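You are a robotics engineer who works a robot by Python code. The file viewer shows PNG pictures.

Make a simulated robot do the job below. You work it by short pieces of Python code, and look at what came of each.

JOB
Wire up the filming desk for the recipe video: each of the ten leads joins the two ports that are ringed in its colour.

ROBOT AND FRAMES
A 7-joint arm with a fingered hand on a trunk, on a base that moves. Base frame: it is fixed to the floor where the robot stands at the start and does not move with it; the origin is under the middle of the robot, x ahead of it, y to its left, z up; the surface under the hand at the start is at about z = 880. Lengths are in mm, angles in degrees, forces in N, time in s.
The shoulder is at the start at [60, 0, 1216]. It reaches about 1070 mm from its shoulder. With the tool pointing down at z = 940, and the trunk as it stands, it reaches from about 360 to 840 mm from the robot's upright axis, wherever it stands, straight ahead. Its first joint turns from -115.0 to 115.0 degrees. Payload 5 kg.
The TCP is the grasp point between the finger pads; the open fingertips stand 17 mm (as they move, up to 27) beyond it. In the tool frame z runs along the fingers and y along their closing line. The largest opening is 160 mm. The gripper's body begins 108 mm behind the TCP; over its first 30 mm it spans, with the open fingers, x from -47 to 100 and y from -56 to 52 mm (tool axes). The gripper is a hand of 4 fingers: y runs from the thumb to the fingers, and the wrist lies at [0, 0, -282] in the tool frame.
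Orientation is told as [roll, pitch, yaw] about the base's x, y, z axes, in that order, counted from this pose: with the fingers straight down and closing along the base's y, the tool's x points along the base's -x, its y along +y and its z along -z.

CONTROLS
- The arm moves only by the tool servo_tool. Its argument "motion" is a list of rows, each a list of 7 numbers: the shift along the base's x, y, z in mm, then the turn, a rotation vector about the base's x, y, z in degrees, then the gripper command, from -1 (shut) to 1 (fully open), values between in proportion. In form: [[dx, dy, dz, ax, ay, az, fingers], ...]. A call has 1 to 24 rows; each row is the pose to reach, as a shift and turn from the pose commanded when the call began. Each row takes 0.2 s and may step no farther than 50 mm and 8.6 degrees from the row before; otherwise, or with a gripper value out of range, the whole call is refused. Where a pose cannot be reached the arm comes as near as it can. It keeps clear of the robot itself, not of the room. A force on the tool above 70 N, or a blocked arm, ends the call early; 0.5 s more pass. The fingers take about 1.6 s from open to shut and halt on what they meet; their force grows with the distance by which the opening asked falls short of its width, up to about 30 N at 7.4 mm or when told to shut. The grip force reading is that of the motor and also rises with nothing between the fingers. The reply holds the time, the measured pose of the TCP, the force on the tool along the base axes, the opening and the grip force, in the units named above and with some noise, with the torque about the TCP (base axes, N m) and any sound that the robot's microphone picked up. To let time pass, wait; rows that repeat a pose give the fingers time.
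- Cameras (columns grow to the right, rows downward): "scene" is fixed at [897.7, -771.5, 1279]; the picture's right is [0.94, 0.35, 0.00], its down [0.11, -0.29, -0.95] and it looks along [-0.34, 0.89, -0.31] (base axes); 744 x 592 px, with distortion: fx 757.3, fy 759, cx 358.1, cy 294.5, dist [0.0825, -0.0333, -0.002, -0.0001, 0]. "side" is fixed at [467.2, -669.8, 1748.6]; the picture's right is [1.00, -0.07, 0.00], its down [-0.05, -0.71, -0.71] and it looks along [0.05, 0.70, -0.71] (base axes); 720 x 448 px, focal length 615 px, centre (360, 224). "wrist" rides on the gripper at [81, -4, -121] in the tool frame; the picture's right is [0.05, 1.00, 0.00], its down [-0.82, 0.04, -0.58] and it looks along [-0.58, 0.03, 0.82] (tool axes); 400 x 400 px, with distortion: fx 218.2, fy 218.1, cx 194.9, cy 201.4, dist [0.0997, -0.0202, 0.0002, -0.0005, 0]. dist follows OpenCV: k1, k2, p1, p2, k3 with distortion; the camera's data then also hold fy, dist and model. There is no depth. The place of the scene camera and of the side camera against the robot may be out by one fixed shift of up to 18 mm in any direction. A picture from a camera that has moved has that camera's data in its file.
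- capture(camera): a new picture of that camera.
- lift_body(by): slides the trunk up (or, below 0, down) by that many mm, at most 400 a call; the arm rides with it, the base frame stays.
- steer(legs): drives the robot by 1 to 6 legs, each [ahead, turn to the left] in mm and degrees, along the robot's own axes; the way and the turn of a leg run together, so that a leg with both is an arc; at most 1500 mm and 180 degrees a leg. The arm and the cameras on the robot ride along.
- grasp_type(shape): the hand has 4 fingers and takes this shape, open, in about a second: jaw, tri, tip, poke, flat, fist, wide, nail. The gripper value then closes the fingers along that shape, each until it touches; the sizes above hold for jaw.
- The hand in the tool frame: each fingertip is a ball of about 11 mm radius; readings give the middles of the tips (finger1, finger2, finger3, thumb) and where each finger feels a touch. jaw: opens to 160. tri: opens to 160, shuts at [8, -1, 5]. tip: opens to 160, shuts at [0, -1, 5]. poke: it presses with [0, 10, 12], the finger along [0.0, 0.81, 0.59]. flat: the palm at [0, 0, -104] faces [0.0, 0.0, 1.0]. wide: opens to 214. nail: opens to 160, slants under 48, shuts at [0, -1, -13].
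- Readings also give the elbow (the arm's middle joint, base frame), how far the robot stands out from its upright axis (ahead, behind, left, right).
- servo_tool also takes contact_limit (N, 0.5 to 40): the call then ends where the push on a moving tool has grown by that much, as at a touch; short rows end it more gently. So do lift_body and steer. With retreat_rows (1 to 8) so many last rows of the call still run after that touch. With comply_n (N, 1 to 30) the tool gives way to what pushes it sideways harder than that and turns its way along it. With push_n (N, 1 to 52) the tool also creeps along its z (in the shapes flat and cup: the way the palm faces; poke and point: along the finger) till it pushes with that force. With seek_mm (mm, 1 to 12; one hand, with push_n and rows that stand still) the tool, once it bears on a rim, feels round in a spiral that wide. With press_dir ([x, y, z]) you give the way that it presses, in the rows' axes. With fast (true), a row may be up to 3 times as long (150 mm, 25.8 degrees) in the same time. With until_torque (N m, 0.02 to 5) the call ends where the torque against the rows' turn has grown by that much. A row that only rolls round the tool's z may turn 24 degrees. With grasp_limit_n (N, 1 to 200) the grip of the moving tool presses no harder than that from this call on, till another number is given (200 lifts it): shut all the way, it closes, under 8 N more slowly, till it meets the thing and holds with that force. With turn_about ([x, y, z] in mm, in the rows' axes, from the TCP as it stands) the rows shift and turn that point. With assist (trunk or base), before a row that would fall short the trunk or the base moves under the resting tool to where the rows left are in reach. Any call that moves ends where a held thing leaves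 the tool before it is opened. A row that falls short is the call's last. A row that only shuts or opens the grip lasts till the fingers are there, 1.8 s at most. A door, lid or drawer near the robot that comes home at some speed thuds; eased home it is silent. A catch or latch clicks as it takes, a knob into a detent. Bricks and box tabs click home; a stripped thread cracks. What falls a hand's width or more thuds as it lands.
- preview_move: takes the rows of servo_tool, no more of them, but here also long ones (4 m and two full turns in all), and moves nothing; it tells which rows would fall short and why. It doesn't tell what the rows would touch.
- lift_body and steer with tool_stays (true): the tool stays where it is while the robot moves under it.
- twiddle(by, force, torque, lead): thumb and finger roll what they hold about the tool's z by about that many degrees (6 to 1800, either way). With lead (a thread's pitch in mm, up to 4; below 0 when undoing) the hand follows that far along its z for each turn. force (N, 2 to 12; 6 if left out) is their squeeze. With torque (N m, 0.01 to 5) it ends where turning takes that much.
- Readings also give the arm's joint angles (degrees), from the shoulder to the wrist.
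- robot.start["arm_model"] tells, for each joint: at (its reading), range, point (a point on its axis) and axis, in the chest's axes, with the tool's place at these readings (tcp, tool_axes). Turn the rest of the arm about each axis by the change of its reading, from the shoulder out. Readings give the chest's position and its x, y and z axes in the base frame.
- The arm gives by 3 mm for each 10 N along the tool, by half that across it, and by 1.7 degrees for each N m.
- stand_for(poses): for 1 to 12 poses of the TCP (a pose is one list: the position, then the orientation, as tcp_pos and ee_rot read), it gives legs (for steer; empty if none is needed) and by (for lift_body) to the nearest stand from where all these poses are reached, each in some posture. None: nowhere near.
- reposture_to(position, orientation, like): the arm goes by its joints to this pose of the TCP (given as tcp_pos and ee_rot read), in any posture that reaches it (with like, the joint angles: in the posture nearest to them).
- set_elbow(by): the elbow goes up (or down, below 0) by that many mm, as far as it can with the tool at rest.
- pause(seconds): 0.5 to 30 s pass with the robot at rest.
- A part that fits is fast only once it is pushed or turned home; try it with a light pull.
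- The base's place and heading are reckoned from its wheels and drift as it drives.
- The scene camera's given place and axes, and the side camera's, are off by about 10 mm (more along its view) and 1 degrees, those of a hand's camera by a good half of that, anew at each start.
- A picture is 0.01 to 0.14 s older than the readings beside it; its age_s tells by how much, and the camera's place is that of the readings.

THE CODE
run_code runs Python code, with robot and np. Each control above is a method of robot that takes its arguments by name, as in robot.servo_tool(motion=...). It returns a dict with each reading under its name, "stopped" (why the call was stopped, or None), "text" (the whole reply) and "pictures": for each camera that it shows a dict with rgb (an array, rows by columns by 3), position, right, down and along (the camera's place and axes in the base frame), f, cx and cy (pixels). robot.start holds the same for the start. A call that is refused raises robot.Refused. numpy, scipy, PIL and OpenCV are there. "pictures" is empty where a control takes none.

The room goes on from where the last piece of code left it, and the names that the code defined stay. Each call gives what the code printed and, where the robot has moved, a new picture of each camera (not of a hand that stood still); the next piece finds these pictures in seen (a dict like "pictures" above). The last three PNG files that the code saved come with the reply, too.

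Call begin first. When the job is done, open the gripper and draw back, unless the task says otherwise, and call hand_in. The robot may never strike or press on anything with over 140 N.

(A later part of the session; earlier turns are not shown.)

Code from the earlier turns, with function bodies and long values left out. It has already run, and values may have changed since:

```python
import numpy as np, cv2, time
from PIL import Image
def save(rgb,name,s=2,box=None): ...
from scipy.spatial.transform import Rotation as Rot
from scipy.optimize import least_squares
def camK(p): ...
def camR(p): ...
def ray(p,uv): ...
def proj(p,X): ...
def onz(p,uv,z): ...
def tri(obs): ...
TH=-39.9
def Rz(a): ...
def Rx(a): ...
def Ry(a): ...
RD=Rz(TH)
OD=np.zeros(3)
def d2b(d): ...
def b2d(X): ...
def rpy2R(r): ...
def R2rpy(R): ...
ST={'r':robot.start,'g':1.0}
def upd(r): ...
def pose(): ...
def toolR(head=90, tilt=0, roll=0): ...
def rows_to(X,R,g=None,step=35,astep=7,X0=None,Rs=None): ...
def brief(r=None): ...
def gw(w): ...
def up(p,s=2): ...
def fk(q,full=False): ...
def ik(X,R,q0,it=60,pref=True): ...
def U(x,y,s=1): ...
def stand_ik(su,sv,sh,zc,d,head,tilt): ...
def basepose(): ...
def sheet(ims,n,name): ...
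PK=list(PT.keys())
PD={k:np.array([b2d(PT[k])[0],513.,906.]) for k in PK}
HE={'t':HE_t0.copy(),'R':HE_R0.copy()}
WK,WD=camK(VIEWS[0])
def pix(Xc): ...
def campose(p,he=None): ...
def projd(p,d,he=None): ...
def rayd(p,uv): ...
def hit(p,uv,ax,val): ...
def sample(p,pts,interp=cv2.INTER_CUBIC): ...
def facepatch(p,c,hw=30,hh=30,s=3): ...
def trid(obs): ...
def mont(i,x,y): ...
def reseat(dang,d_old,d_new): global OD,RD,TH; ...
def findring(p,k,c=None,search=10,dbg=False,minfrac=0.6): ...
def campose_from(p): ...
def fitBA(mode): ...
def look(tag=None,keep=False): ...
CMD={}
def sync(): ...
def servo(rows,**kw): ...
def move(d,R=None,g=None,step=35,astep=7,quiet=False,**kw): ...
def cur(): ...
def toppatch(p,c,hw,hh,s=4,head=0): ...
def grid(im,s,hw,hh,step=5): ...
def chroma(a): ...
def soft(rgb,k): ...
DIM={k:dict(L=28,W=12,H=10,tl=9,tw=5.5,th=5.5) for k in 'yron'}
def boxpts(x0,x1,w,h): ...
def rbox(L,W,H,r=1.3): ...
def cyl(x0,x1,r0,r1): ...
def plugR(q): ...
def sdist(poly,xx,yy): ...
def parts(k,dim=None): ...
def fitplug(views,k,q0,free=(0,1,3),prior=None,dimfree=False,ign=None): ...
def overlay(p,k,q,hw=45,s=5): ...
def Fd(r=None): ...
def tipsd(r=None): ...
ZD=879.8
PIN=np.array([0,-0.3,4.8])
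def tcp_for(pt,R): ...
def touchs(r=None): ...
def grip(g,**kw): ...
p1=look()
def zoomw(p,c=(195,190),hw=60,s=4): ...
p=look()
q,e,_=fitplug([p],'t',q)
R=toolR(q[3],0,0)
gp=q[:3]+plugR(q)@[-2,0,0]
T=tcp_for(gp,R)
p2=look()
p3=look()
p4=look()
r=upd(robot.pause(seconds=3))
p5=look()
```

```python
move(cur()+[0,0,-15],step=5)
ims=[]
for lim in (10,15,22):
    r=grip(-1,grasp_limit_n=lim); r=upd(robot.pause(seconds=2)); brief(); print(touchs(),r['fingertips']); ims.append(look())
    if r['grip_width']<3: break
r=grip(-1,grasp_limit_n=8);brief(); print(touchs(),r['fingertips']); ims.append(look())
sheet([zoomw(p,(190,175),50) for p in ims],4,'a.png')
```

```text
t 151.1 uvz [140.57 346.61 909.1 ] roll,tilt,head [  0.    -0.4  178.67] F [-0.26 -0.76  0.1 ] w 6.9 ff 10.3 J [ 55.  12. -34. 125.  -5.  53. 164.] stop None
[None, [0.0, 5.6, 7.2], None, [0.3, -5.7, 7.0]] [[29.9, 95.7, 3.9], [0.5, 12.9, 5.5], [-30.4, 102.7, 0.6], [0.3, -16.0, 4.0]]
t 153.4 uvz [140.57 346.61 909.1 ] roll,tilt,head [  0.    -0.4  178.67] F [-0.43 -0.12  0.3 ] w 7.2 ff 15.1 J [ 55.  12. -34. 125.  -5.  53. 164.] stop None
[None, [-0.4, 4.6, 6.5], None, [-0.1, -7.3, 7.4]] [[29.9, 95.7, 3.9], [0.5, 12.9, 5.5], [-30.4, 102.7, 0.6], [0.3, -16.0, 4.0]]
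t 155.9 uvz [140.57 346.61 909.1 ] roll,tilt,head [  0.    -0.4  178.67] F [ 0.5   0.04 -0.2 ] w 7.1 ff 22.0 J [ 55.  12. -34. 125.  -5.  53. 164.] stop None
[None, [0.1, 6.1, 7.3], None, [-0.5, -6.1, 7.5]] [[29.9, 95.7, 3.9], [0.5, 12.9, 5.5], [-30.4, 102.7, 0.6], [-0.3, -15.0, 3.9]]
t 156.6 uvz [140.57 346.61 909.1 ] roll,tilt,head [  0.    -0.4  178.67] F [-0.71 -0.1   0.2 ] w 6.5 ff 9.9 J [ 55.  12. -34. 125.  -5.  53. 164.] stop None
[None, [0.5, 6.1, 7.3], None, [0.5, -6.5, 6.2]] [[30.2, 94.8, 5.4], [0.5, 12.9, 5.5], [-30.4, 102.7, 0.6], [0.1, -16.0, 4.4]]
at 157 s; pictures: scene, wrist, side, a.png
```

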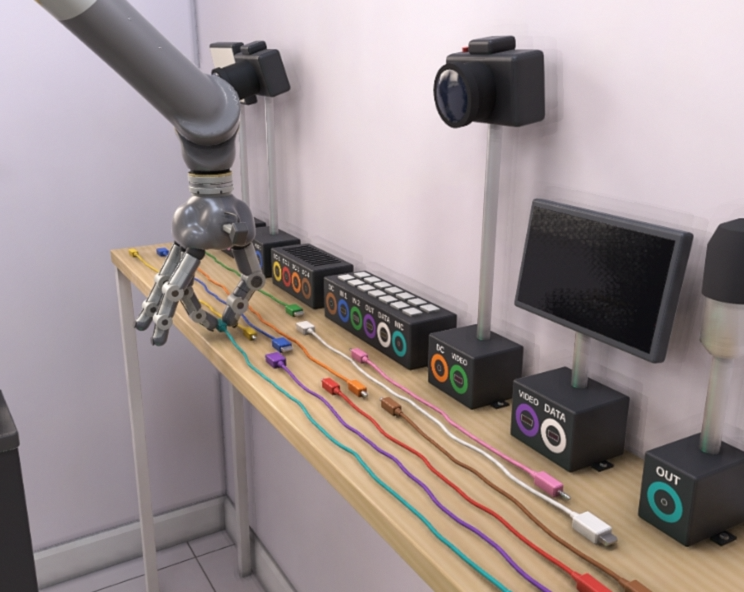

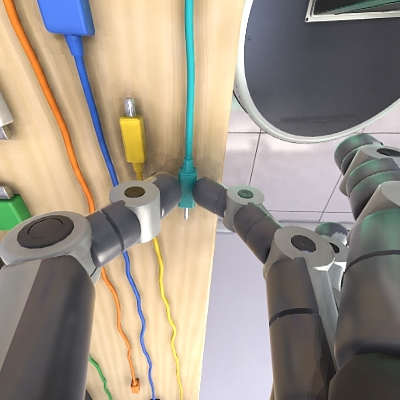

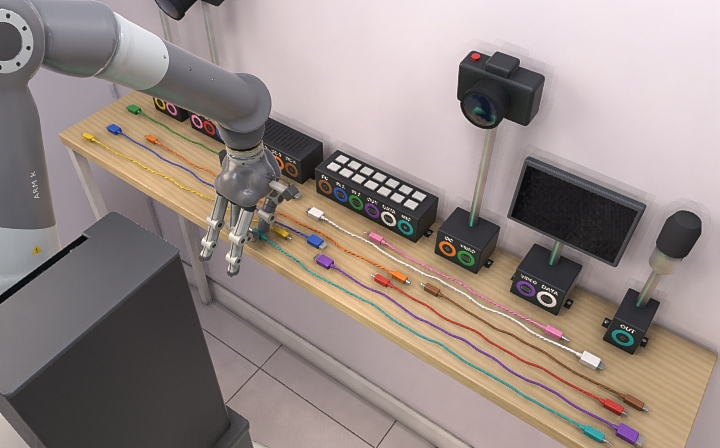

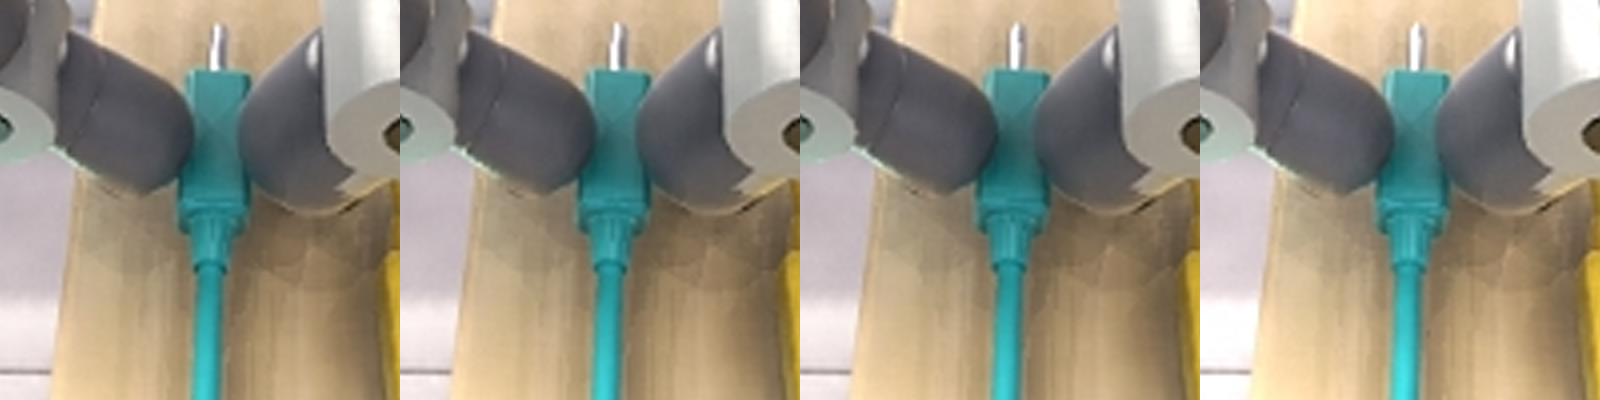

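```python
move([cur()[0],cur()[1],900],step=3); brief()
r=grip(gw(18),grasp_limit_n=200); brief(); print(touchs(),r['fingertips'])
r=move([cur()[0],cur()[1],893],step=1,contact_limit=3,quiet=True); brief()
r=grip(gw(4)); brief(); print(touchs(),r['fingertips'])
move(cur()+[0,0,15],step=5); brief(); print(touchs(),ST['r']['fingertips'])
for i in range(2):
    r=upd(robot.pause(seconds=2)); print(r['finger_force'],touchs(),r['fingertips'])
p1=look()
r=grip(gw(0.5)); r=upd(robot.pause(seconds=2));brief(); print(touchs(),r['fingertips'])
p2=look()
sheet([up(p,1.5) for p in(p1,p2)],2,'a.png')
```

```text
t 157.9 uvz [139.56 345.04 899.8 ] roll,tilt,head [  0.    -0.4  178.67] F [0.22 0.2  0.  ] w 6.5 ff 8.2 J [ 55.  13. -34. 125.  -4.  52. 163.] stop None
t 159.2 uvz [139.56 345.04 900.  ] roll,tilt,head [  0.    -0.4  178.67] F [ 0.02 -0.78  0.2 ] w 17.8 ff 0.0 J [ 55.  13. -34. 125.  -4.  52. 164.] stop None
None [[29.8, 118.6, -9.3], [0.1, 18.9, 5.8], [-29.4, 117.5, -8.5], [0.0, -22.1, 4.5]]
t 160.7 uvz [139.9  344.81 901.1 ] roll,tilt,head [ -0.1   -0.4  178.67] F [-0.9   0.27  2.8 ] w 17.7 ff 0.0 J [ 55.  13. -34. 125.  -3.  51. 163.] stop stopped in row 5: the force on the tool changed by as much as was asked; the commanded pose now lies on the row's line, as far along as the tool got
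t 161.8 uvz [140.72 344.33 899.9 ] roll,tilt,head [  0.    -0.4  178.67] F [ 0.33 -0.37  1.1 ] w 10.4 ff 25.7 J [ 55.  13. -34. 125.  -3.  51. 164.] stop None
[None, [-0.5, 5.7, 5.8], None, [0.2, -6.6, 6.2]] [[29.4, 112.8, -5.5], [-0.1, 13.3, 4.8], [-29.4, 107.8, -2.4], [-0.5, -15.8, 2.9]]
SHORT 4.0 0.1
t 162.9 uvz [139.91 346.15 912.3 ] roll,tilt,head [  0.    -0.4  178.67] F [0.07 0.07 0.3 ] w 9.4 ff 22.5 J [ 55.  12. -35. 124.  -5.  54. 164.] stop None
[None, [0.4, 5.5, 6.9], None, [0.2, -5.9, 6.7]] [[29.7, 94.1, 4.4], [-0.1, 13.3, 4.8], [-29.8, 101.3, 1.6], [0.1, -15.1, 3.0]]
22.5 [None, [0.2, 5.8, 5.3], None, [-0.4, -5.9, 7.6]] [[29.7, 94.1, 4.4], [-0.1, 13.3, 4.8], [-29.8, 101.3, 1.6], [0.1, -15.1, 3.0]]
22.4 [None, [-0.2, 5.2, 6.5], None, [0.2, -5.3, 7.1]] [[29.7, 94.1, 4.4], [-0.1, 13.3, 4.8], [-29.8, 101.3, 1.6], [0.1, -15.1, 3.0]]
t 169.4 uvz [139.76 346.02 912.1 ] roll,tilt,head [  0.    -0.4  178.67] F [ 0.02  0.28 -0.5 ] w 9.3 ff 29.8 J [ 55.  12. -35. 124.  -5.  54. 164.] stop None
[None, [-0.4, 6.6, 6.4], None, [-0.1, -6.3, 5.6]] [[29.7, 94.1, 4.4], [-0.1, 13.3, 4.8], [-29.8, 101.3, 1.6], [0.1, -15.1, 3.0]]
at 169 s; pictures: scene, wrist, side, a.png
```

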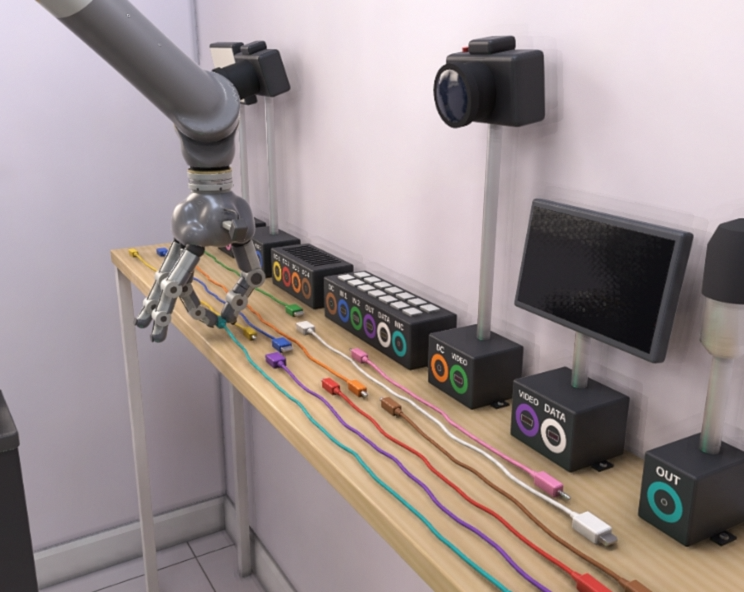

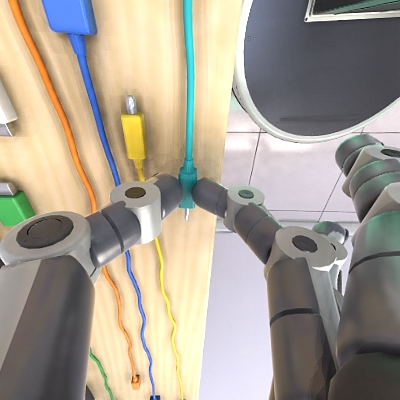

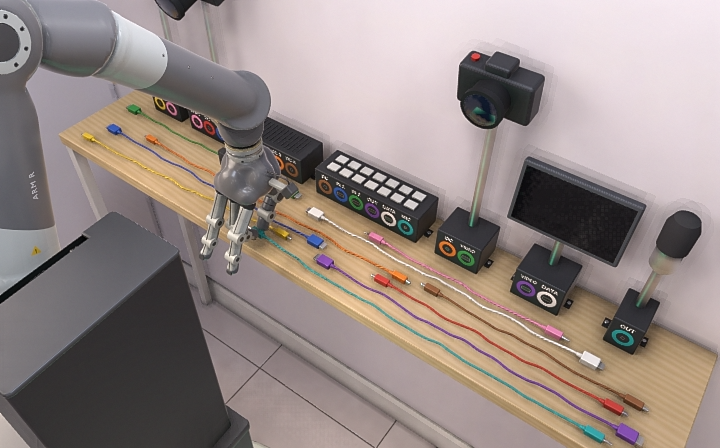

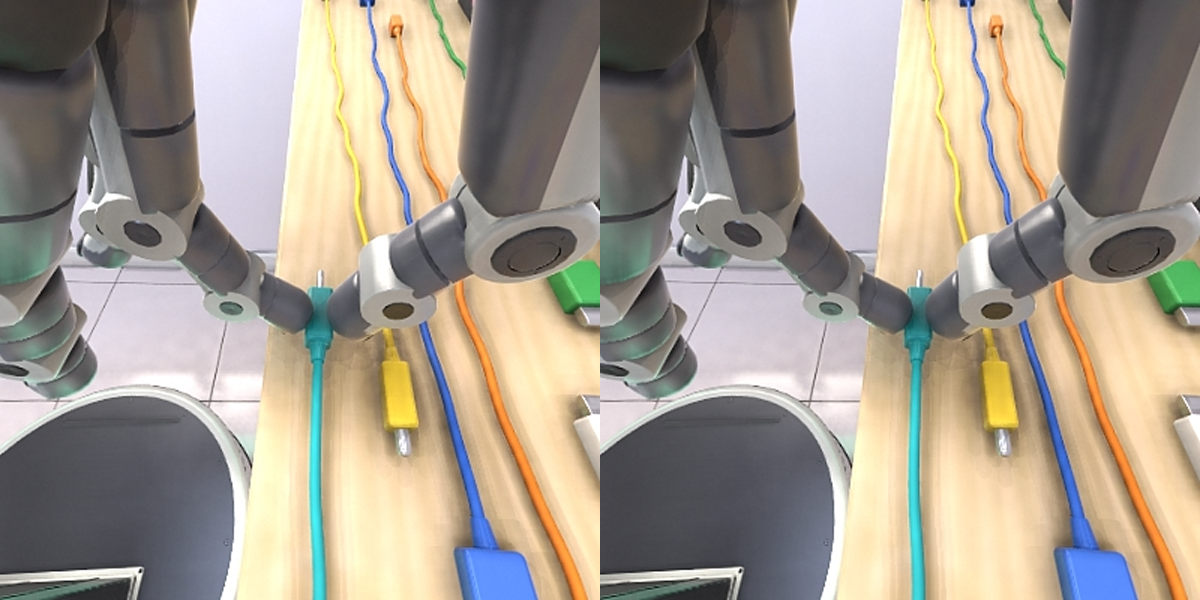

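```python
def settle(d,R=None,tol=0.8,n=2):
    # closed loop on the measured pose
    R=CMD['R'] if R is None else R
    for i in range(n):
        x,Rm=pose(); e=d2b(d)-x
        if np.linalg.norm(e)<tol: break
        CMD['X']=x; servo([list(e)+[0,0,0,ST['g']]])
def put_down():
    c=cur(); move([c[0],c[1],904],step=4); r=move([c[0],c[1],890],step=1,contact_limit=2,quiet=True)
put_down(); grip(gw(22)); move(cur()+[0,0,35],g=gw(40))
move([145,345,935],toolR(180,15)); p=look(); q,e,_=fitplug([p],'t',q); print(q,e)
def try_grasp(q,k,tilt,roll,yaw,back=5,lim=8,press=4,w=None):
    R=toolR(q[3]+yaw,tilt,roll); gp=q[:3]+plugR(q)@[-back,0,0]; T=tcp_for(gp,R); w=w or DIM[k]['W']+8
    move([T[0],T[1],915],R,g=gw(w)); move([T[0],T[1],904]); settle([T[0],T[1],904])
    r=move([cur()[0],cur()[1],890],step=1,contact_limit=press,quiet=True); brief(); print(touchs(),tipsd()[:,2]-ZD)
    r=grip(-1,grasp_limit_n=lim); brief(); print(touchs(),tipsd()[:,2]-ZD)
    pa=look()
    r=move(cur()+[0,0,18],step=5); brief(); print(touchs(),ST['r']['fingertips'])
    return pa,look()
pa,pb=try_grasp(q,'t',20,-3,8)
ims=[pa,pb]
if ST['r']['grip_width']>3:
    r=grip(-1,grasp_limit_n=25); r=upd(robot.pause(seconds=2)); brief(); print(touchs(),r['fingertips']); ims.append(look())
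sheet([zoomw(p,(190,175),50) for p in ims],4,'a.png')
```

```text
SHORT 4.4 0.1
[137.59 345.64 885.7  178.29   0.     0.  ] 0.16375770715136412
t 180.8 uvz [144.04 345.41 899.7 ] roll,tilt,head [  -3.5    20.3  -172.63] F [-0.12 -0.77  3.7 ] w 18.0 ff 0.1 J [ 71.  15. -34. 126.  22.  60. 119.] stop stopped in row 9: the force on the tool changed by as much as was asked; the commanded pose now lies on the row's line, as far along as the tool got
[None, [6.3, 16.9, 19.6], None, None] [16.06 13.56 36.21 16.84]
t 182.1 uvz [143.1  346.17 899.4 ] roll,tilt,head [  -3.5    20.3  -172.53] F [ 1.3  -0.72  2.1 ] w 8.3 ff 3.9 J [ 71.  15. -34. 126.  22.  60. 119.] stop None
[None, [2.4, 5.6, 7.6], None, [1.1, -7.3, 9.3]] [ 8.71 13.54 29.45 16.41]
STOP stopped in row 4: the held thing left the tool; the commanded pose is now the measured one
t 183.2 uvz [145.08 346.2  909.4 ] roll,tilt,head [  -3.5    20.3  -172.63] F [ 0.54 -0.46  7.3 ] w 0.9 ff 0.1 J [ 70.  14. -34. 125.  20.  61. 120.] stop stopped in row 4: the held thing left the tool; the commanded pose is now the measured one
[None, [5.1, 4.4, 15.9], None, None] [[30.5, 122.6, -14.1], [-0.1, 6.2, 4.7], [-30.3, 123.2, -13.5], [0.2, -13.6, 3.2]]
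at 183 s; pictures: scene, wrist, side, a.png
```

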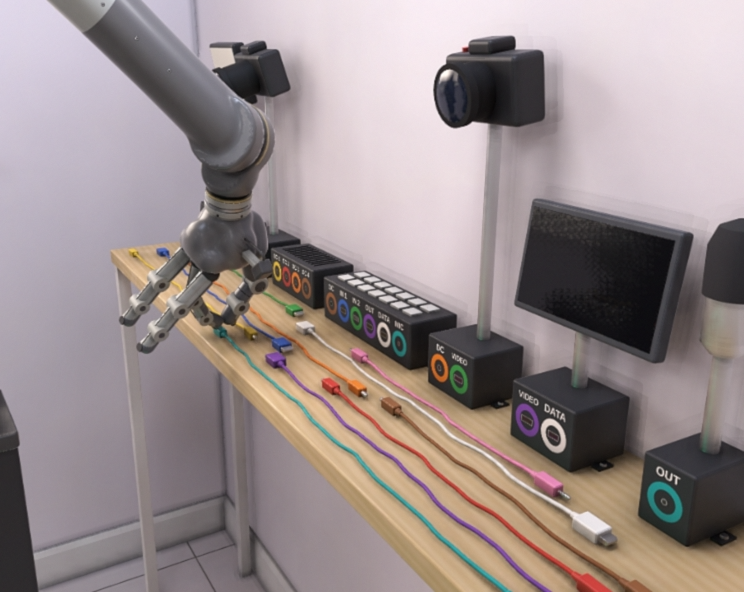

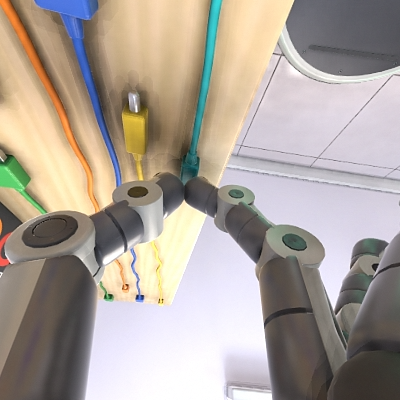

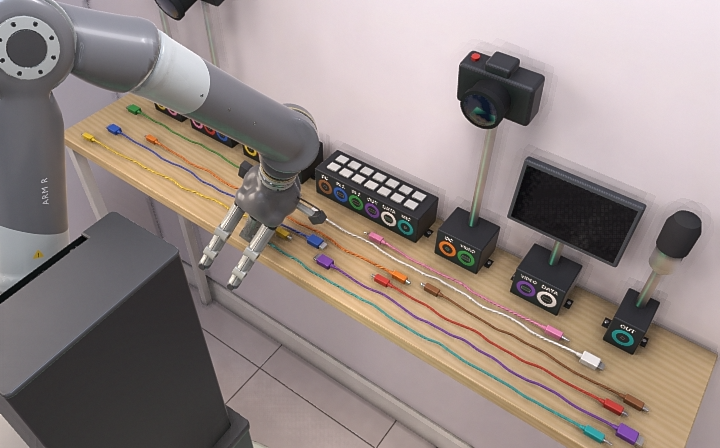

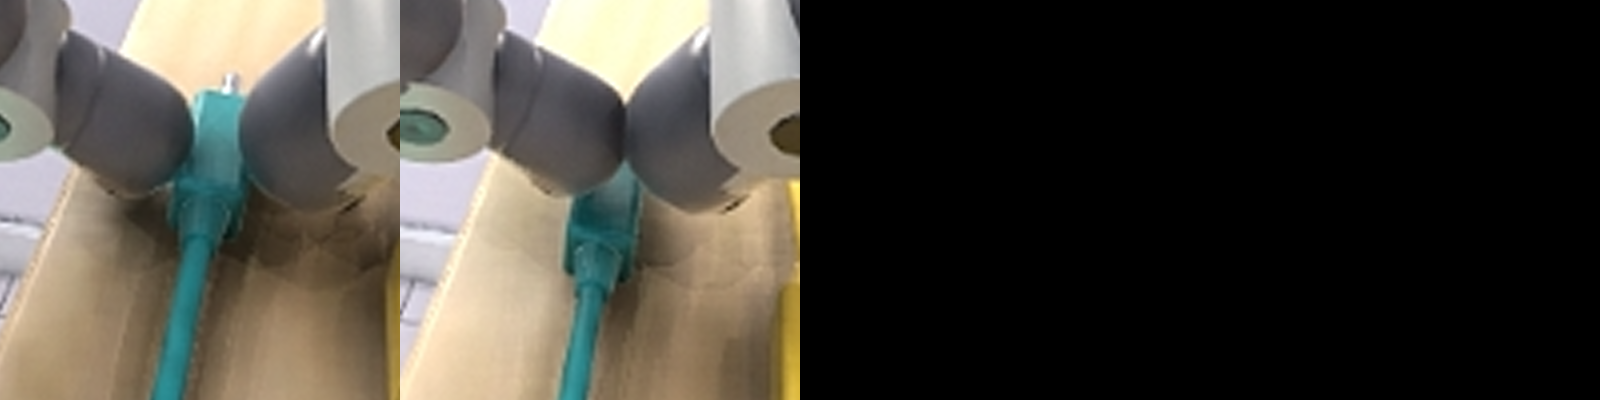

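```python
move(cur()+[0,0,30],g=gw(30),grasp_limit_n=200); move([130,350,1020],toolR(180,10))
for h in (270,360): move([100,330,1020],toolR(h,0))
move([50,350,1060],toolR(90,10),g=1.0); brief()
oo=[]
for d,h,t in [([-20,380,1130],115,40),([-160,360,1180],100,45),([-330,370,1150],70,45),([300,400,1150],60,35)]:
    r=move(d,toolR(h,t)); brief(); oo.append(look())
    if r['stopped']: break
sheet([up(p,2) for p in oo],2,'a.png')
```

```text
t 193.9 uvz [  48.74  349.78 1057.5 ] roll,tilt,head [ 0.1   9.9  90.17] F [-0.33 -0.83  0.5 ] w 159.5 ff 0.1 J [ 44.  -5. -27. 118. -25.  67. -85.] stop None
t 195.6 uvz [ -22.69  379.99 1127.5 ] roll,tilt,head [ -0.4   39.8  115.17] F [ 0.39 -0.59 -0.8 ] w 159.5 ff 0.1 J [ 46. -18. -18. 128. -22.  34. -89.] stop None
t 197.2 uvz [-161.5   360.48 1176.9 ] roll,tilt,head [-0.1  44.9  99.87] F [0.06 0.99 1.1 ] w 159.5 ff 0.0 J [ 54.  -7.  14. 114. -54.  51. -39.] stop None
t 198.6 uvz [-329.9   370.73 1149.3 ] roll,tilt,head [-0.1  44.8  69.97] F [0.45 0.4  0.3 ] w 159.5 ff 0.1 J [ 36.  32.  17.  69. -86. 102. -24.] stop None
t 202.8 uvz [ 298.37  400.47 1151.8 ] roll,tilt,head [ 0.2  34.7  60.17] F [ 0.51 -0.88  0.4 ] w 159.5 ff 0.1 J [ 71. -16. -23. 120. -43.  54. -63.] stop None
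at 203 s; pictures: scene, wrist, side, a.png
```

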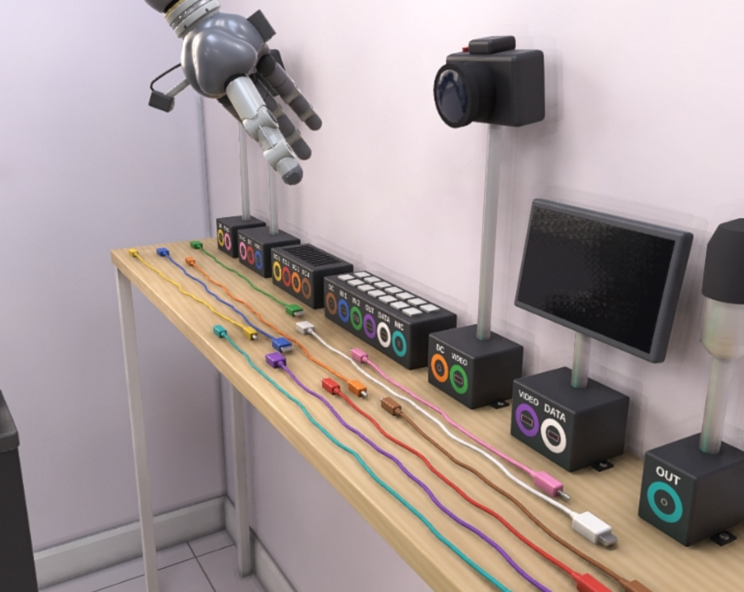

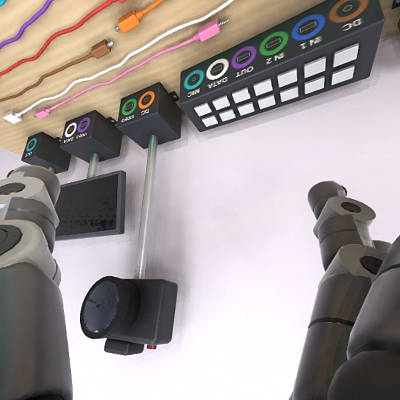

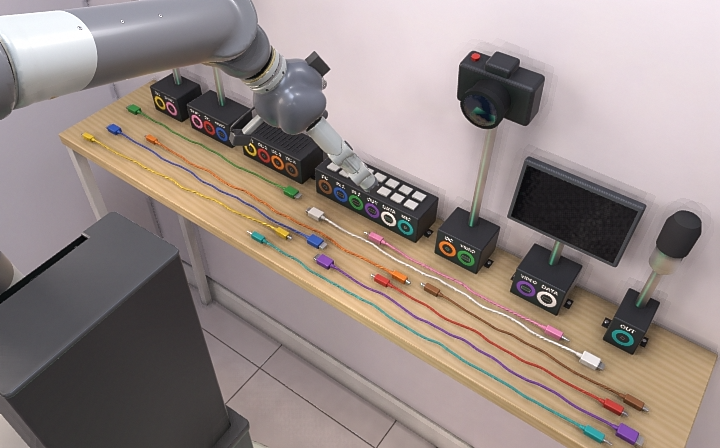

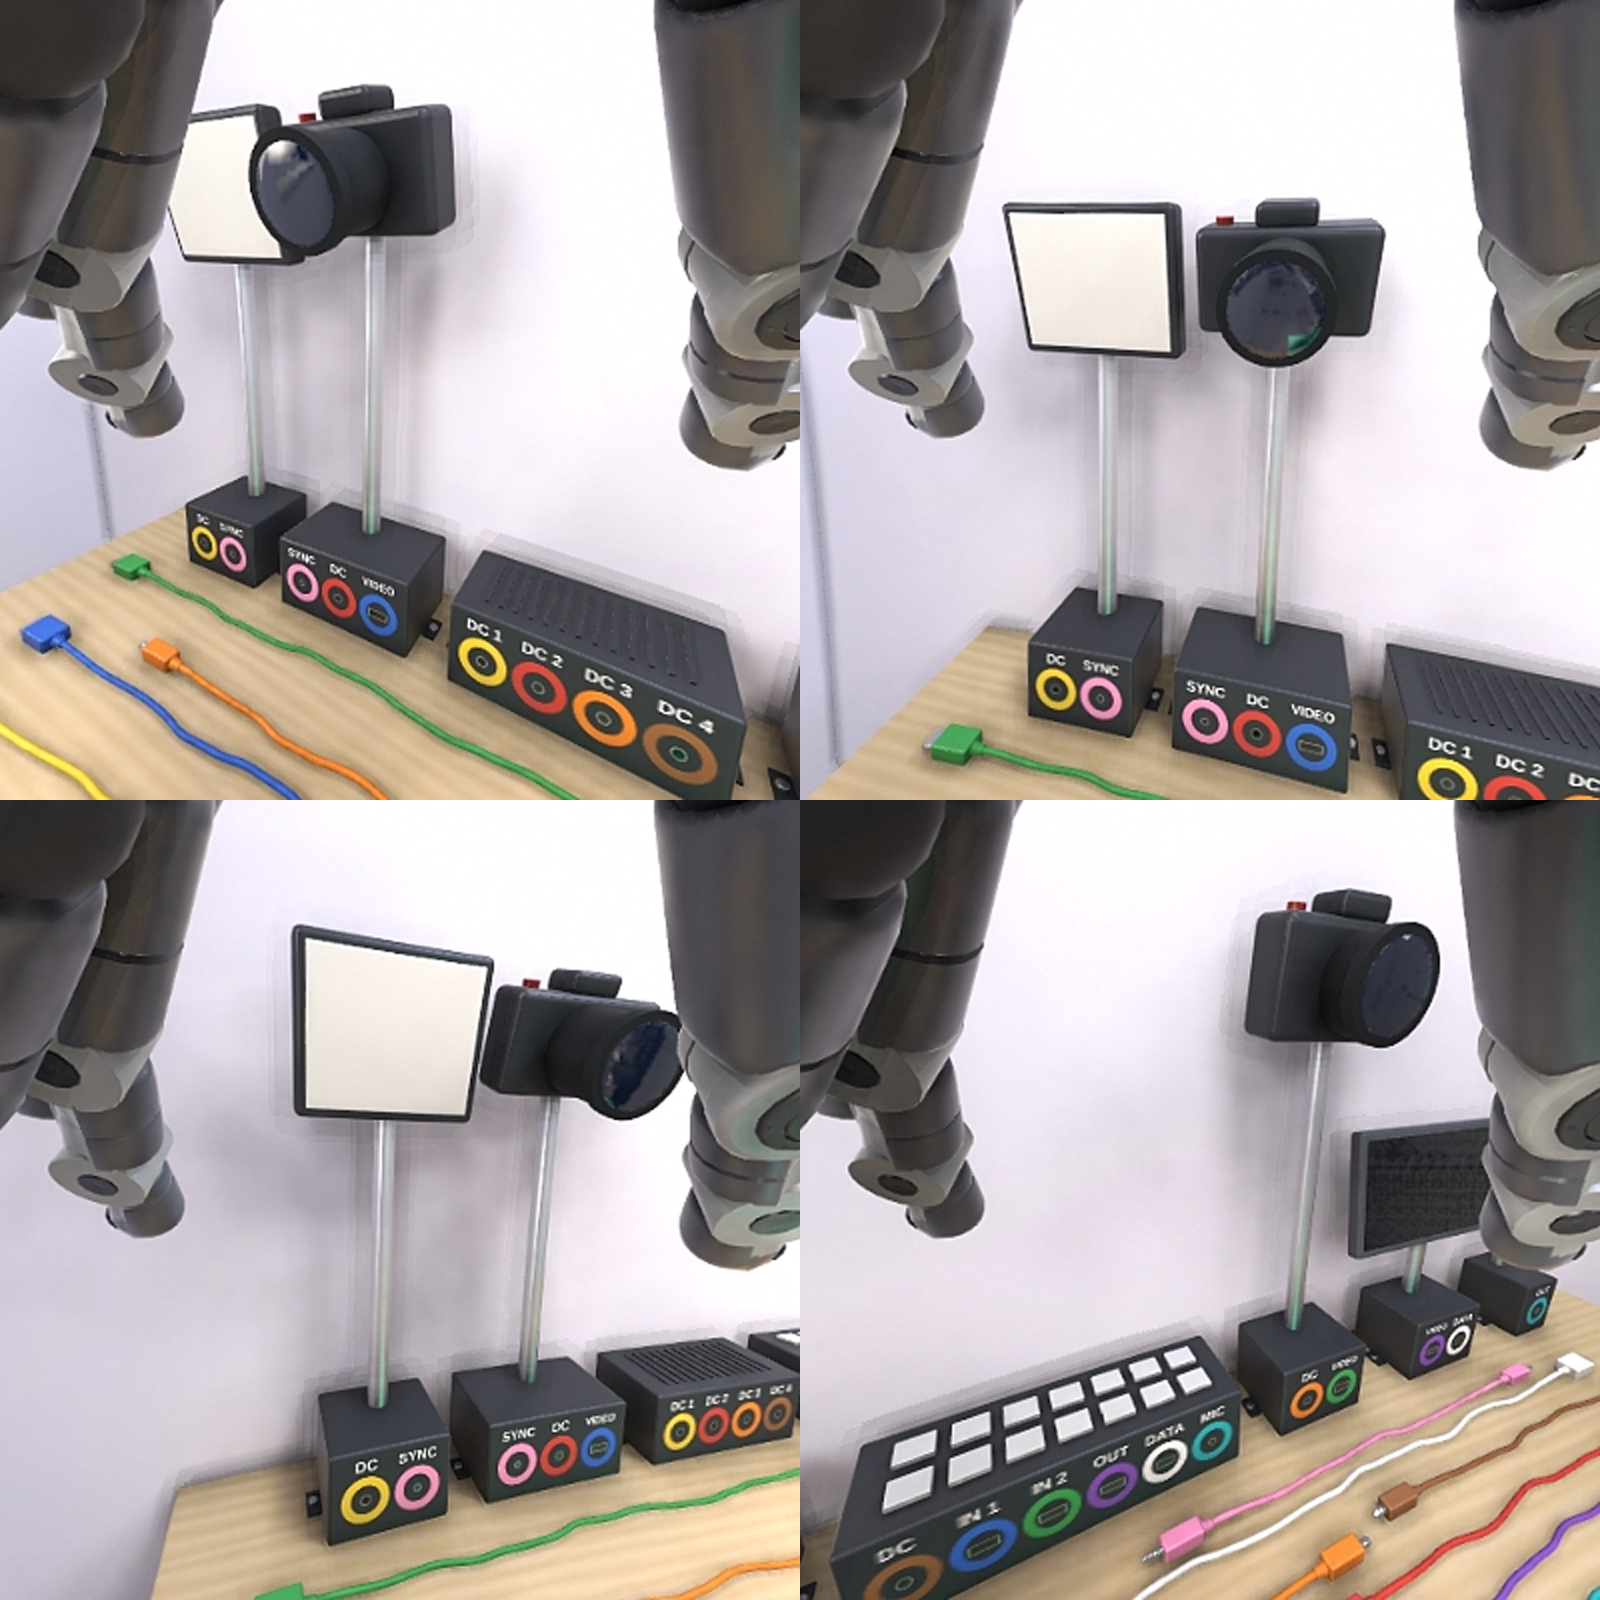

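```python
def M2(x,y): 
    i=int(x>=800)+2*int(y>=800); return oo[i],U(x%800,y%800,2)
for n,L in {'lens1 centre':[(295,192),(1276,310),(641,1064)],'lens1 bottom':[(305,253),(1278,366),(625,1118)],'lens1 top':[(285,128),(1275,252),(655,1012)],'light TR':[(258,105),(1172,204),(492,957)],'light BR':[(282,263),(1177,359),(470,1122)],'light TL':[(1005,204),(298,925)],'cam1 body TR front':[(432,105),(1380,222)],'cam1 body BR':[(438,232),(1370,336)],'power TL':[(452,598),(1390,708),(657,1401)]}.items():
    X,e=trid([M2(*a) for a in L]);print(n,X,e)
p=oo[3]
print('lens2 centre on u=468',hit(p,U(1398-800,985-800,2),0,468),'bottom',hit(p,U(1385-800,1046-800,2),0,468))
print('wall',hit(oo[1],U(988-800,627,2),2,880),hit(oo[2],U(180,1486-800,2),2,880))
for uv in[(1358,1132),(1357,1257)]: print('mon',hit(p,U(uv[0]-800,uv[1]-800,2),0,531))
for n,uv in {'pinkL':(1182,1530),'pinkR':(1516,1372),'whiteR':(1576,1361),'brownL':(1400,1498),'orangeR':(1343,1551)}.items(): print(n,hit(p,U(uv[0]-800,uv[1]-800,2),2,889))
for k in PK[-7:]:
    o=findring(p,k,search=14,minfrac=0.4); print(k,o and o['c'])
```

```text
lens1 centre [-154.45  473.94 1211.64] [0.37 1.49 1.59]
lens1 bottom [-153.09  480.7  1179.6 ] [0.76 1.29 1.15]
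lens1 top [-155.72  468.88 1240.92] [0.95 1.89 1.28]
light TR [-232.39  529.75 1279.78] [1.02 0.76 1.82]
light BR [-231.99  545.46 1174.85] [0.37 0.93 0.75]
light TL [-355.82  528.34 1279.59] [0.9  1.19]
cam1 body TR front [ -98.51  534.76 1266.01] [0.2  0.18]
cam1 body BR [ -95.09  545.63 1196.76] [0.52 0.49]
power TL [-61.11 517.32 944.42] [2.63 6.18 3.46]
lens2 centre on u=468 [ 468.    499.74 1230.45] bottom [ 468.    501.4  1196.92]
wall [-440.19  594.95  880.  ] [-442.97  601.51  880.  ]
mon [ 531.    572.77 1124.23]
mon [ 531.    552.39 1009.55]
pinkL [320.55 479.46 889.  ]
pinkR [680.57 474.36 889.  ]
whiteR [753.8  460.35 889.  ]
brownL [470.25 432.15 889.  ]
orangeR [408.66 423.96 889.  ]
wS [321.85 513.   910.41]
tS [359.89 513.   910.35]
oC [451.02 513.   910.18]
gC [489.22 513.   910.15]
vM [606.65 513.   909.9 ]
wM [645.12 513.   909.79]
tM [777.21 513.   909.52]
at 203 s; pictures: none, as the robot has not moved
```

```python
for k,u_ in dict(oC=451.1,gC=489.1,vM=606.8,wM=644.8,tM=777.2).items(): PD[k][0]=u_
def reloc(views,search=22,keys=None,verbose=True,yawprior=3.0):
    global RD,OD,TH
    if isinstance(views,dict): views=[views]
    tot=np.zeros(3)
    for it in range(3):
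        ob=[]
        for p in views:
            for k in (keys or PK):
                o=findring(p,k,search=search if it==0 else 6,minfrac=0.35)
                if o: ob.append((p,k,o['uv'],o['q']))
        if len(ob)<2: print('reloc: too few rings',len(ob)); return None
        RD0,OD0,TH0=RD.copy(),OD.copy(),TH
        cen=np.mean([PD[o[1]] for o in ob],0)*[1,1,0]
        def f(x):
            return np.r_[np.concatenate([projd(p,((PD[k]-cen)@Rz(x[2]).T+cen+[x[0],x[1],0])[None])[0]-uv for p,k,uv,_ in ob]),x[2]/yawprior*0.3]
        s=least_squares(f,np.zeros(3),loss='soft_l1',f_scale=0.4);x=s.x
        Xb=d2b(cen+[x[0],x[1],0]);TH=TH+x[2];RD=Rz(TH);OD=Xb-RD@cen;OD[2]=0;tot+=x
        if np.abs(x).max()<0.3 and it>0: break
    if verbose: print('reloc',tot,[o[1] for o in ob],'rms',np.sqrt(np.mean(s.fun**2)).round(2),'base',np.array(basepose()))
    return tot
def drive(u,v=-75):
    bu,bv,bh=basepose(); du,dv=u-bu,v-bv
    if abs(du)<15: return
    want=np.degrees(np.arctan2(dv,du)); back=du>0
    hd=(want+(180 if back else 0))%360; hd=float(np.clip(hd,175,185)); legs=[]
    if abs(hd-bh%360)>1.5: legs.append([0,float(hd-bh%360)])
    legs.append([float(-du),0])
    r=upd(robot.steer(legs=legs)); sync()
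    if r['stopped']: print('STOP',r['stopped'])
    return r
move([130,350,1050],toolR(90,5),g=1.0)
p=look(); reloc(p)
drive(640); brief(); print(np.array(basepose()))
move([420,390,1010],toolR(90,15)); p=look(); reloc(p); brief()
Image.fromarray(up(p,2)).save('a.png')
```

```text
reloc [0.54 0.05 0.04] ['rC', 'yP', 'rP', 'oP', 'nP', 'nS', 'bS', 'gS', 'vS', 'wS'] rms 0.12 base [234.8  -62.02 181.82]
t 207.7 uvz [ 567.08  343.04 1047.8 ] roll,tilt,head [ 0.1   5.   86.72] F [-0.02 -0.28 -0.2 ] w 159.5 ff 0.0 J [  57.   -3.  -27.  117.  -22.   71. -102.] stop None
[649.24 -75.59 178.62]
reloc [ 6.05 -3.2   0.21] ['nS', 'gS', 'vS', 'wS', 'tS', 'oC', 'gC'] rms 0.06 base [640.83 -73.59 178.41]
t 209.2 uvz [ 413.9   391.83 1009.3 ] roll,tilt,head [-0.1  14.9  89.61] F [-0.69  0.33  0.1 ] w 159.5 ff 0.0 J [ 48.   5. -19. 116. -20.  53. -78.] stop None
at 209 s; pictures: scene, wrist, side, a.png
```

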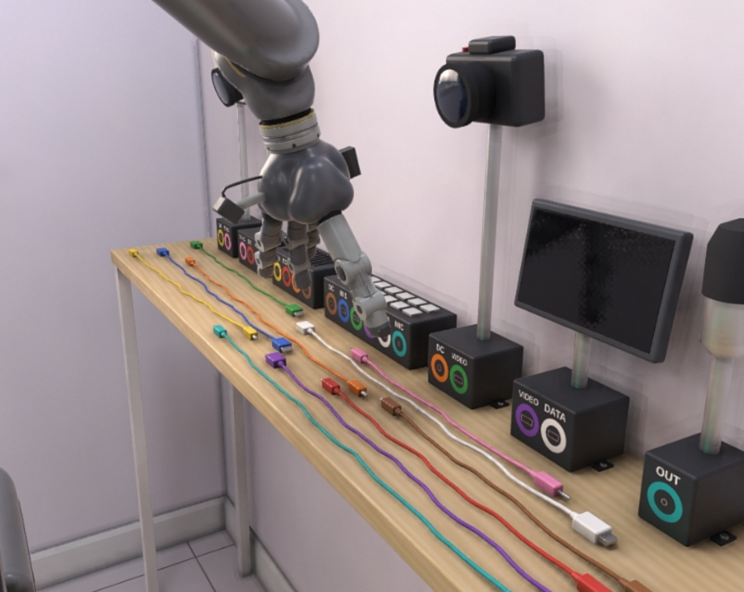

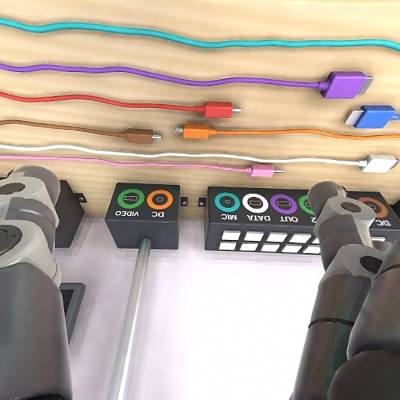

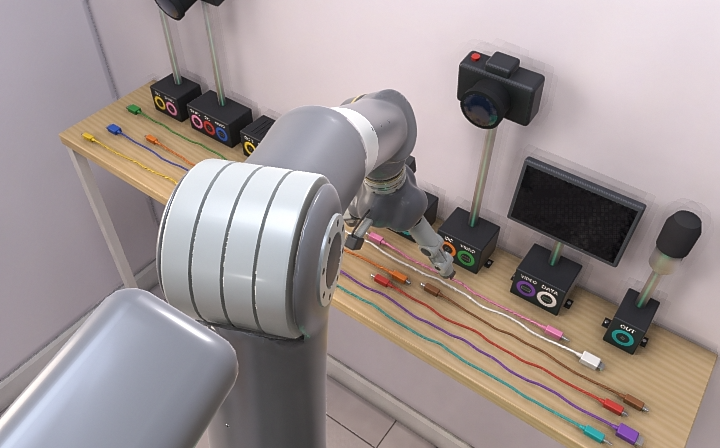

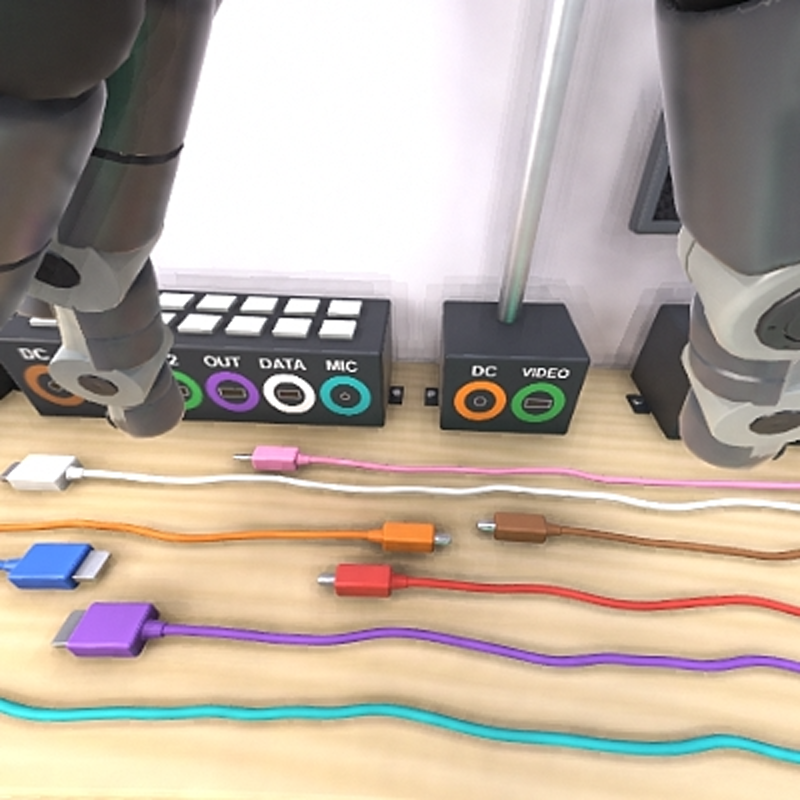

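```python
def tool_hit(uv,x):
    xx=cv2.undistortPointsIter(np.array([[uv]],float),WK,WD,None,None,(3,50,1e-9))[0,0]
    r=HE['R']@np.array([xx[0],xx[1],1.]);return HE['t']+r*(x-HE['t'][0])/r[0]
for n,uv,x in [('f dk',(231,309),10),('f dk rim',(205,306),10),('f mk',(141,233),12),('f mk rim',(100,215),12),('t dk',(394,310),13),('t dk rim',(435,305),13),('t mk',(530,252),15),('t mk rim',(599,225),15),('f tip in',(313,310),0),('t tip in',(326,313),0)]:
    print(n,tool_hit(U(*uv,1.5),x))
sheet([facepatch(p,[u_,513,912],60,28,6) for u_ in(322,470)],2,'a.png')
```

```text
f dk [10.   33.91 -8.75]
f dk rim [ 10.    43.59 -10.15]
f mk [ 12.    50.66 -49.33]
f mk rim [ 12.    58.7  -55.13]
t dk [ 13.   -26.59 -17.23]
t dk rim [ 13.   -39.33 -21.37]
t mk [ 15.   -53.59 -49.96]
t mk rim [ 15.   -63.24 -59.18]
f tip in [0.   2.34 4.94]
t tip in [ 0.   -3.43  6.93]
at 209 s; pictures: a.png
```

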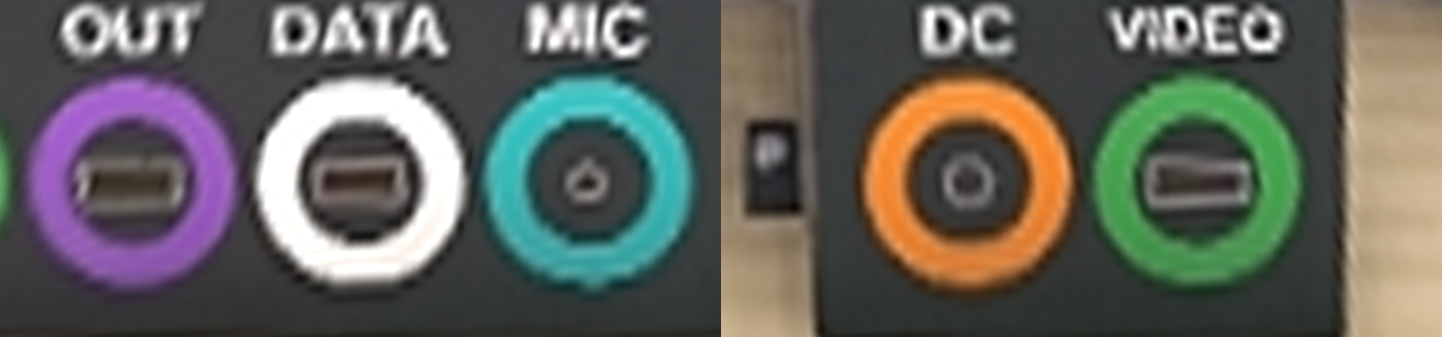

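```python
DEV={'light':(-338,-253),'cam1':(-216.5,-93.5),'power':(-55.7,105.3),'switch':(146.6,383.6),'cam2':(427.6,512.6),'mon':(583.3,668.3),'mic':(753.7,800.7)}
BOX={n:([a,513,870],[b,592,950]) for n,(a,b) in DEV.items()}
BOX.update(keys=([152,520,940],[378,590,957]),wall=([-900,597,0],[1500,900,2500]),lens1=([-187,469,1179],[-121,560,1243]),body1=([-215,533,1190],[-94,595,1290]),lens2=([437,496,1195],[503,560,1263]),body2=([408,535,1195],[532,597,1300]),
 lightp=([-358,528,1173],[-230,575,1282]),screen=([529,550,1005],[723,595,1130]),michead=([750,520,1000],[805,597,1190]),
 pole0=([-303,547,950],[-288,563,1180]),pole1=([-163,547,950],[-147,563,1200]),pole2=([462,547,950],[478,563,1200]),pole3=([617,547,950],[635,565,1010]),pole4=([768,540,950],[786,563,1010]))
SEATED={}
def chain(name,pts,n=4):
    o=[]
    for (a,ra),(b,rb) in zip(pts[:-1],pts[1:]):
        for t in np.linspace(0,1,n): o.append((name,np.array(a)*(1-t)+np.array(b)*t,ra*(1-t)+rb*t))
    return o
def hand(w,spare='out'):
    h=w/2
    S_=chain('finger',[((0,h+9.5,5.6),9),((0,h+29,-9),11),((0,47+.43*w,-49),13),((0,35,-105),14)])+chain('thumb',[((0,-h-12,3.8),11.5),((0,-h-23,-17),14),((0,-50.5-.43*w,-50),15),((0,-35,-105),16)])
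    S_+=[('fnail',np.array([x,h+8,18.]),1) for x in(-6,6)]+[('tnail',np.array([x,-h-15,18.]),1) for x in(-7,7)]
    for x,n in((30,'f1'),(-30,'f3')):
        for sp in (['out','in'] if spare=='both' else [spare]):
            S_+=chain(n,[((x,123,-14),10),((x,100,-50),12),((x,40,-105),14)] if sp=='out' else [((x,98,3),10),((x,92,-40),12),((x,40,-105),14)])
    S_+=[('palm',np.array([0,0,-135.]),55),('palm',np.array([-42,0,-135.]),14),('cam',np.array([85,-4,-125.]),22)]+chain('wrist',[((0,0,-180),38),((0,0,-235),40),((0,0,-282),56)])
    return [s[0] for s in S_],np.array([s[1] for s in S_]),np.array([s[2] for s in S_])
def clear(d,R,w=20,spare='out',seated=True,top=1):
    N,C,Rr=hand(w,spare);Cw=np.asarray(d)+C@(RD.T@R).T;res=[]
    B=dict(BOX)
    if seated:
        for k in SEATED:
            dm=DIM[k[0]];B['plug'+k]=([PD[k][0]-dm['W']/2,513-28,904],[PD[k][0]+dm['W']/2,513,916])
    for n,(lo,hi) in B.items():
        dd=np.linalg.norm(np.maximum(np.maximum(np.array(lo)-Cw,Cw-np.array(hi)),0),axis=1)-Rr
        i=dd.argmin();res.append((round(float(dd[i]),1),N[i],n))
    res.sort();return res[0] if top==1 else res[:top]
class Clash(Exception): pass
_move=move
def holding(): return ST['r']['finger_force']>2 and ST['r']['grip_width']>2.5
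def move(d,R=None,g=None,margin=2.0,**kw):
    R=CMD['R'] if R is None else R
    if margin is not None:
        w0=ST['r']['grip_width'];w1=w0 if (g is None or holding()) else (g+1)*80
        rv=Rot.from_matrix(R@CMD['R'].T).as_rotvec();c0=cur();n=int(max(np.linalg.norm(np.array(d)-c0)/15,np.degrees(np.linalg.norm(rv))/5))+2
        st=clear(c0,CMD['R'],w0,'in' if holding() else 'out')[0]
        for t in np.linspace(0,1,n)[1:]:
            c=clear(c0+(np.array(d)-c0)*t,Rot.from_rotvec(rv*t).as_matrix()@CMD['R'],w1 if t==1 else max(w0,w1) if t<.5 else w1,'in' if holding() else 'out')
            if c[0]<min(margin,st-0.3): raise Clash((round(t,2),c))
    return _move(d,R,g,**kw)
def findplug(p,k,near,head=None,rad=40,hr=25):
    # coarse search in a top view, then the model fit
    s=1.5;hw=int(rad+30);dm=DIM[k];z=ZD+dm['H']*0.75
    m=soft(toppatch(p,[near[0],near[1],z],hw,hw,2),k).astype(np.float32);best=(-9,)
    yy,xx=np.mgrid[-56:57,-56:57]/2.;yy=-yy
    for h in (np.arange(0,360,8) if head is None else head+np.arange(-hr,hr+1,5)):
        a=xx*np.cos(np.radians(h))+yy*np.sin(np.radians(h));b=-xx*np.sin(np.radians(h))+yy*np.cos(np.radians(h))
        ins=((abs(a)<13.8)&(abs(b)<dm['W']/2))|((a<0)&(a>-24)&(abs(b)<2.8))
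        outs=(abs(a)<22)&(abs(b)<dm['W']/2+7)&~ins
        T=(ins/ins.sum()-0.8*outs/outs.sum()).astype(np.float32)
        sc=cv2.matchTemplate(m,T,cv2.TM_CCORR);iy,ix=np.unravel_index(sc.argmax(),sc.shape)
        if sc.max()>best[0]: best=(sc.max(),near[0]+(ix+56)/2-hw,near[1]+hw-(iy+56)/2,h)
    q,e,_=fitplug([p],k,[best[1],best[2],ZD+dm['H']/2,best[3],0,0])
    return q,e,best[0]
move([320,440,960],toolR(90,5),g=gw(70)); p=look(); reloc(p,search=6)
q,e,sc=findplug(p,'p',[320,479],180);print(q,e,sc)
R=toolR(100,28); bv=q[1]+5.7+12.5
T=tcp_for([q[0]-2,bv,0],R);T[2]=902.5
print(T,clear(T,R,0,top=3))
Image.fromarray(overlay(p,'p',q,60,5)).save('a.png')
```

```text
reloc [-0.27  0.99 -0.02] ['nS', 'gS', 'vS', 'wS', 'tS'] rms 0.13 base [641.31 -74.46 178.43]
[319.63 476.64 885.7  180.19   0.     0.  ] 0.1446777444351445 0.7528682
[317.73 492.56 902.5 ] [(2.4, 'tnail', 'switch'), (21.2, 'f3', 'keys'), (51.0, 'thumb', 'cam2')]
at 211 s; pictures: scene, wrist, side, a.png
```

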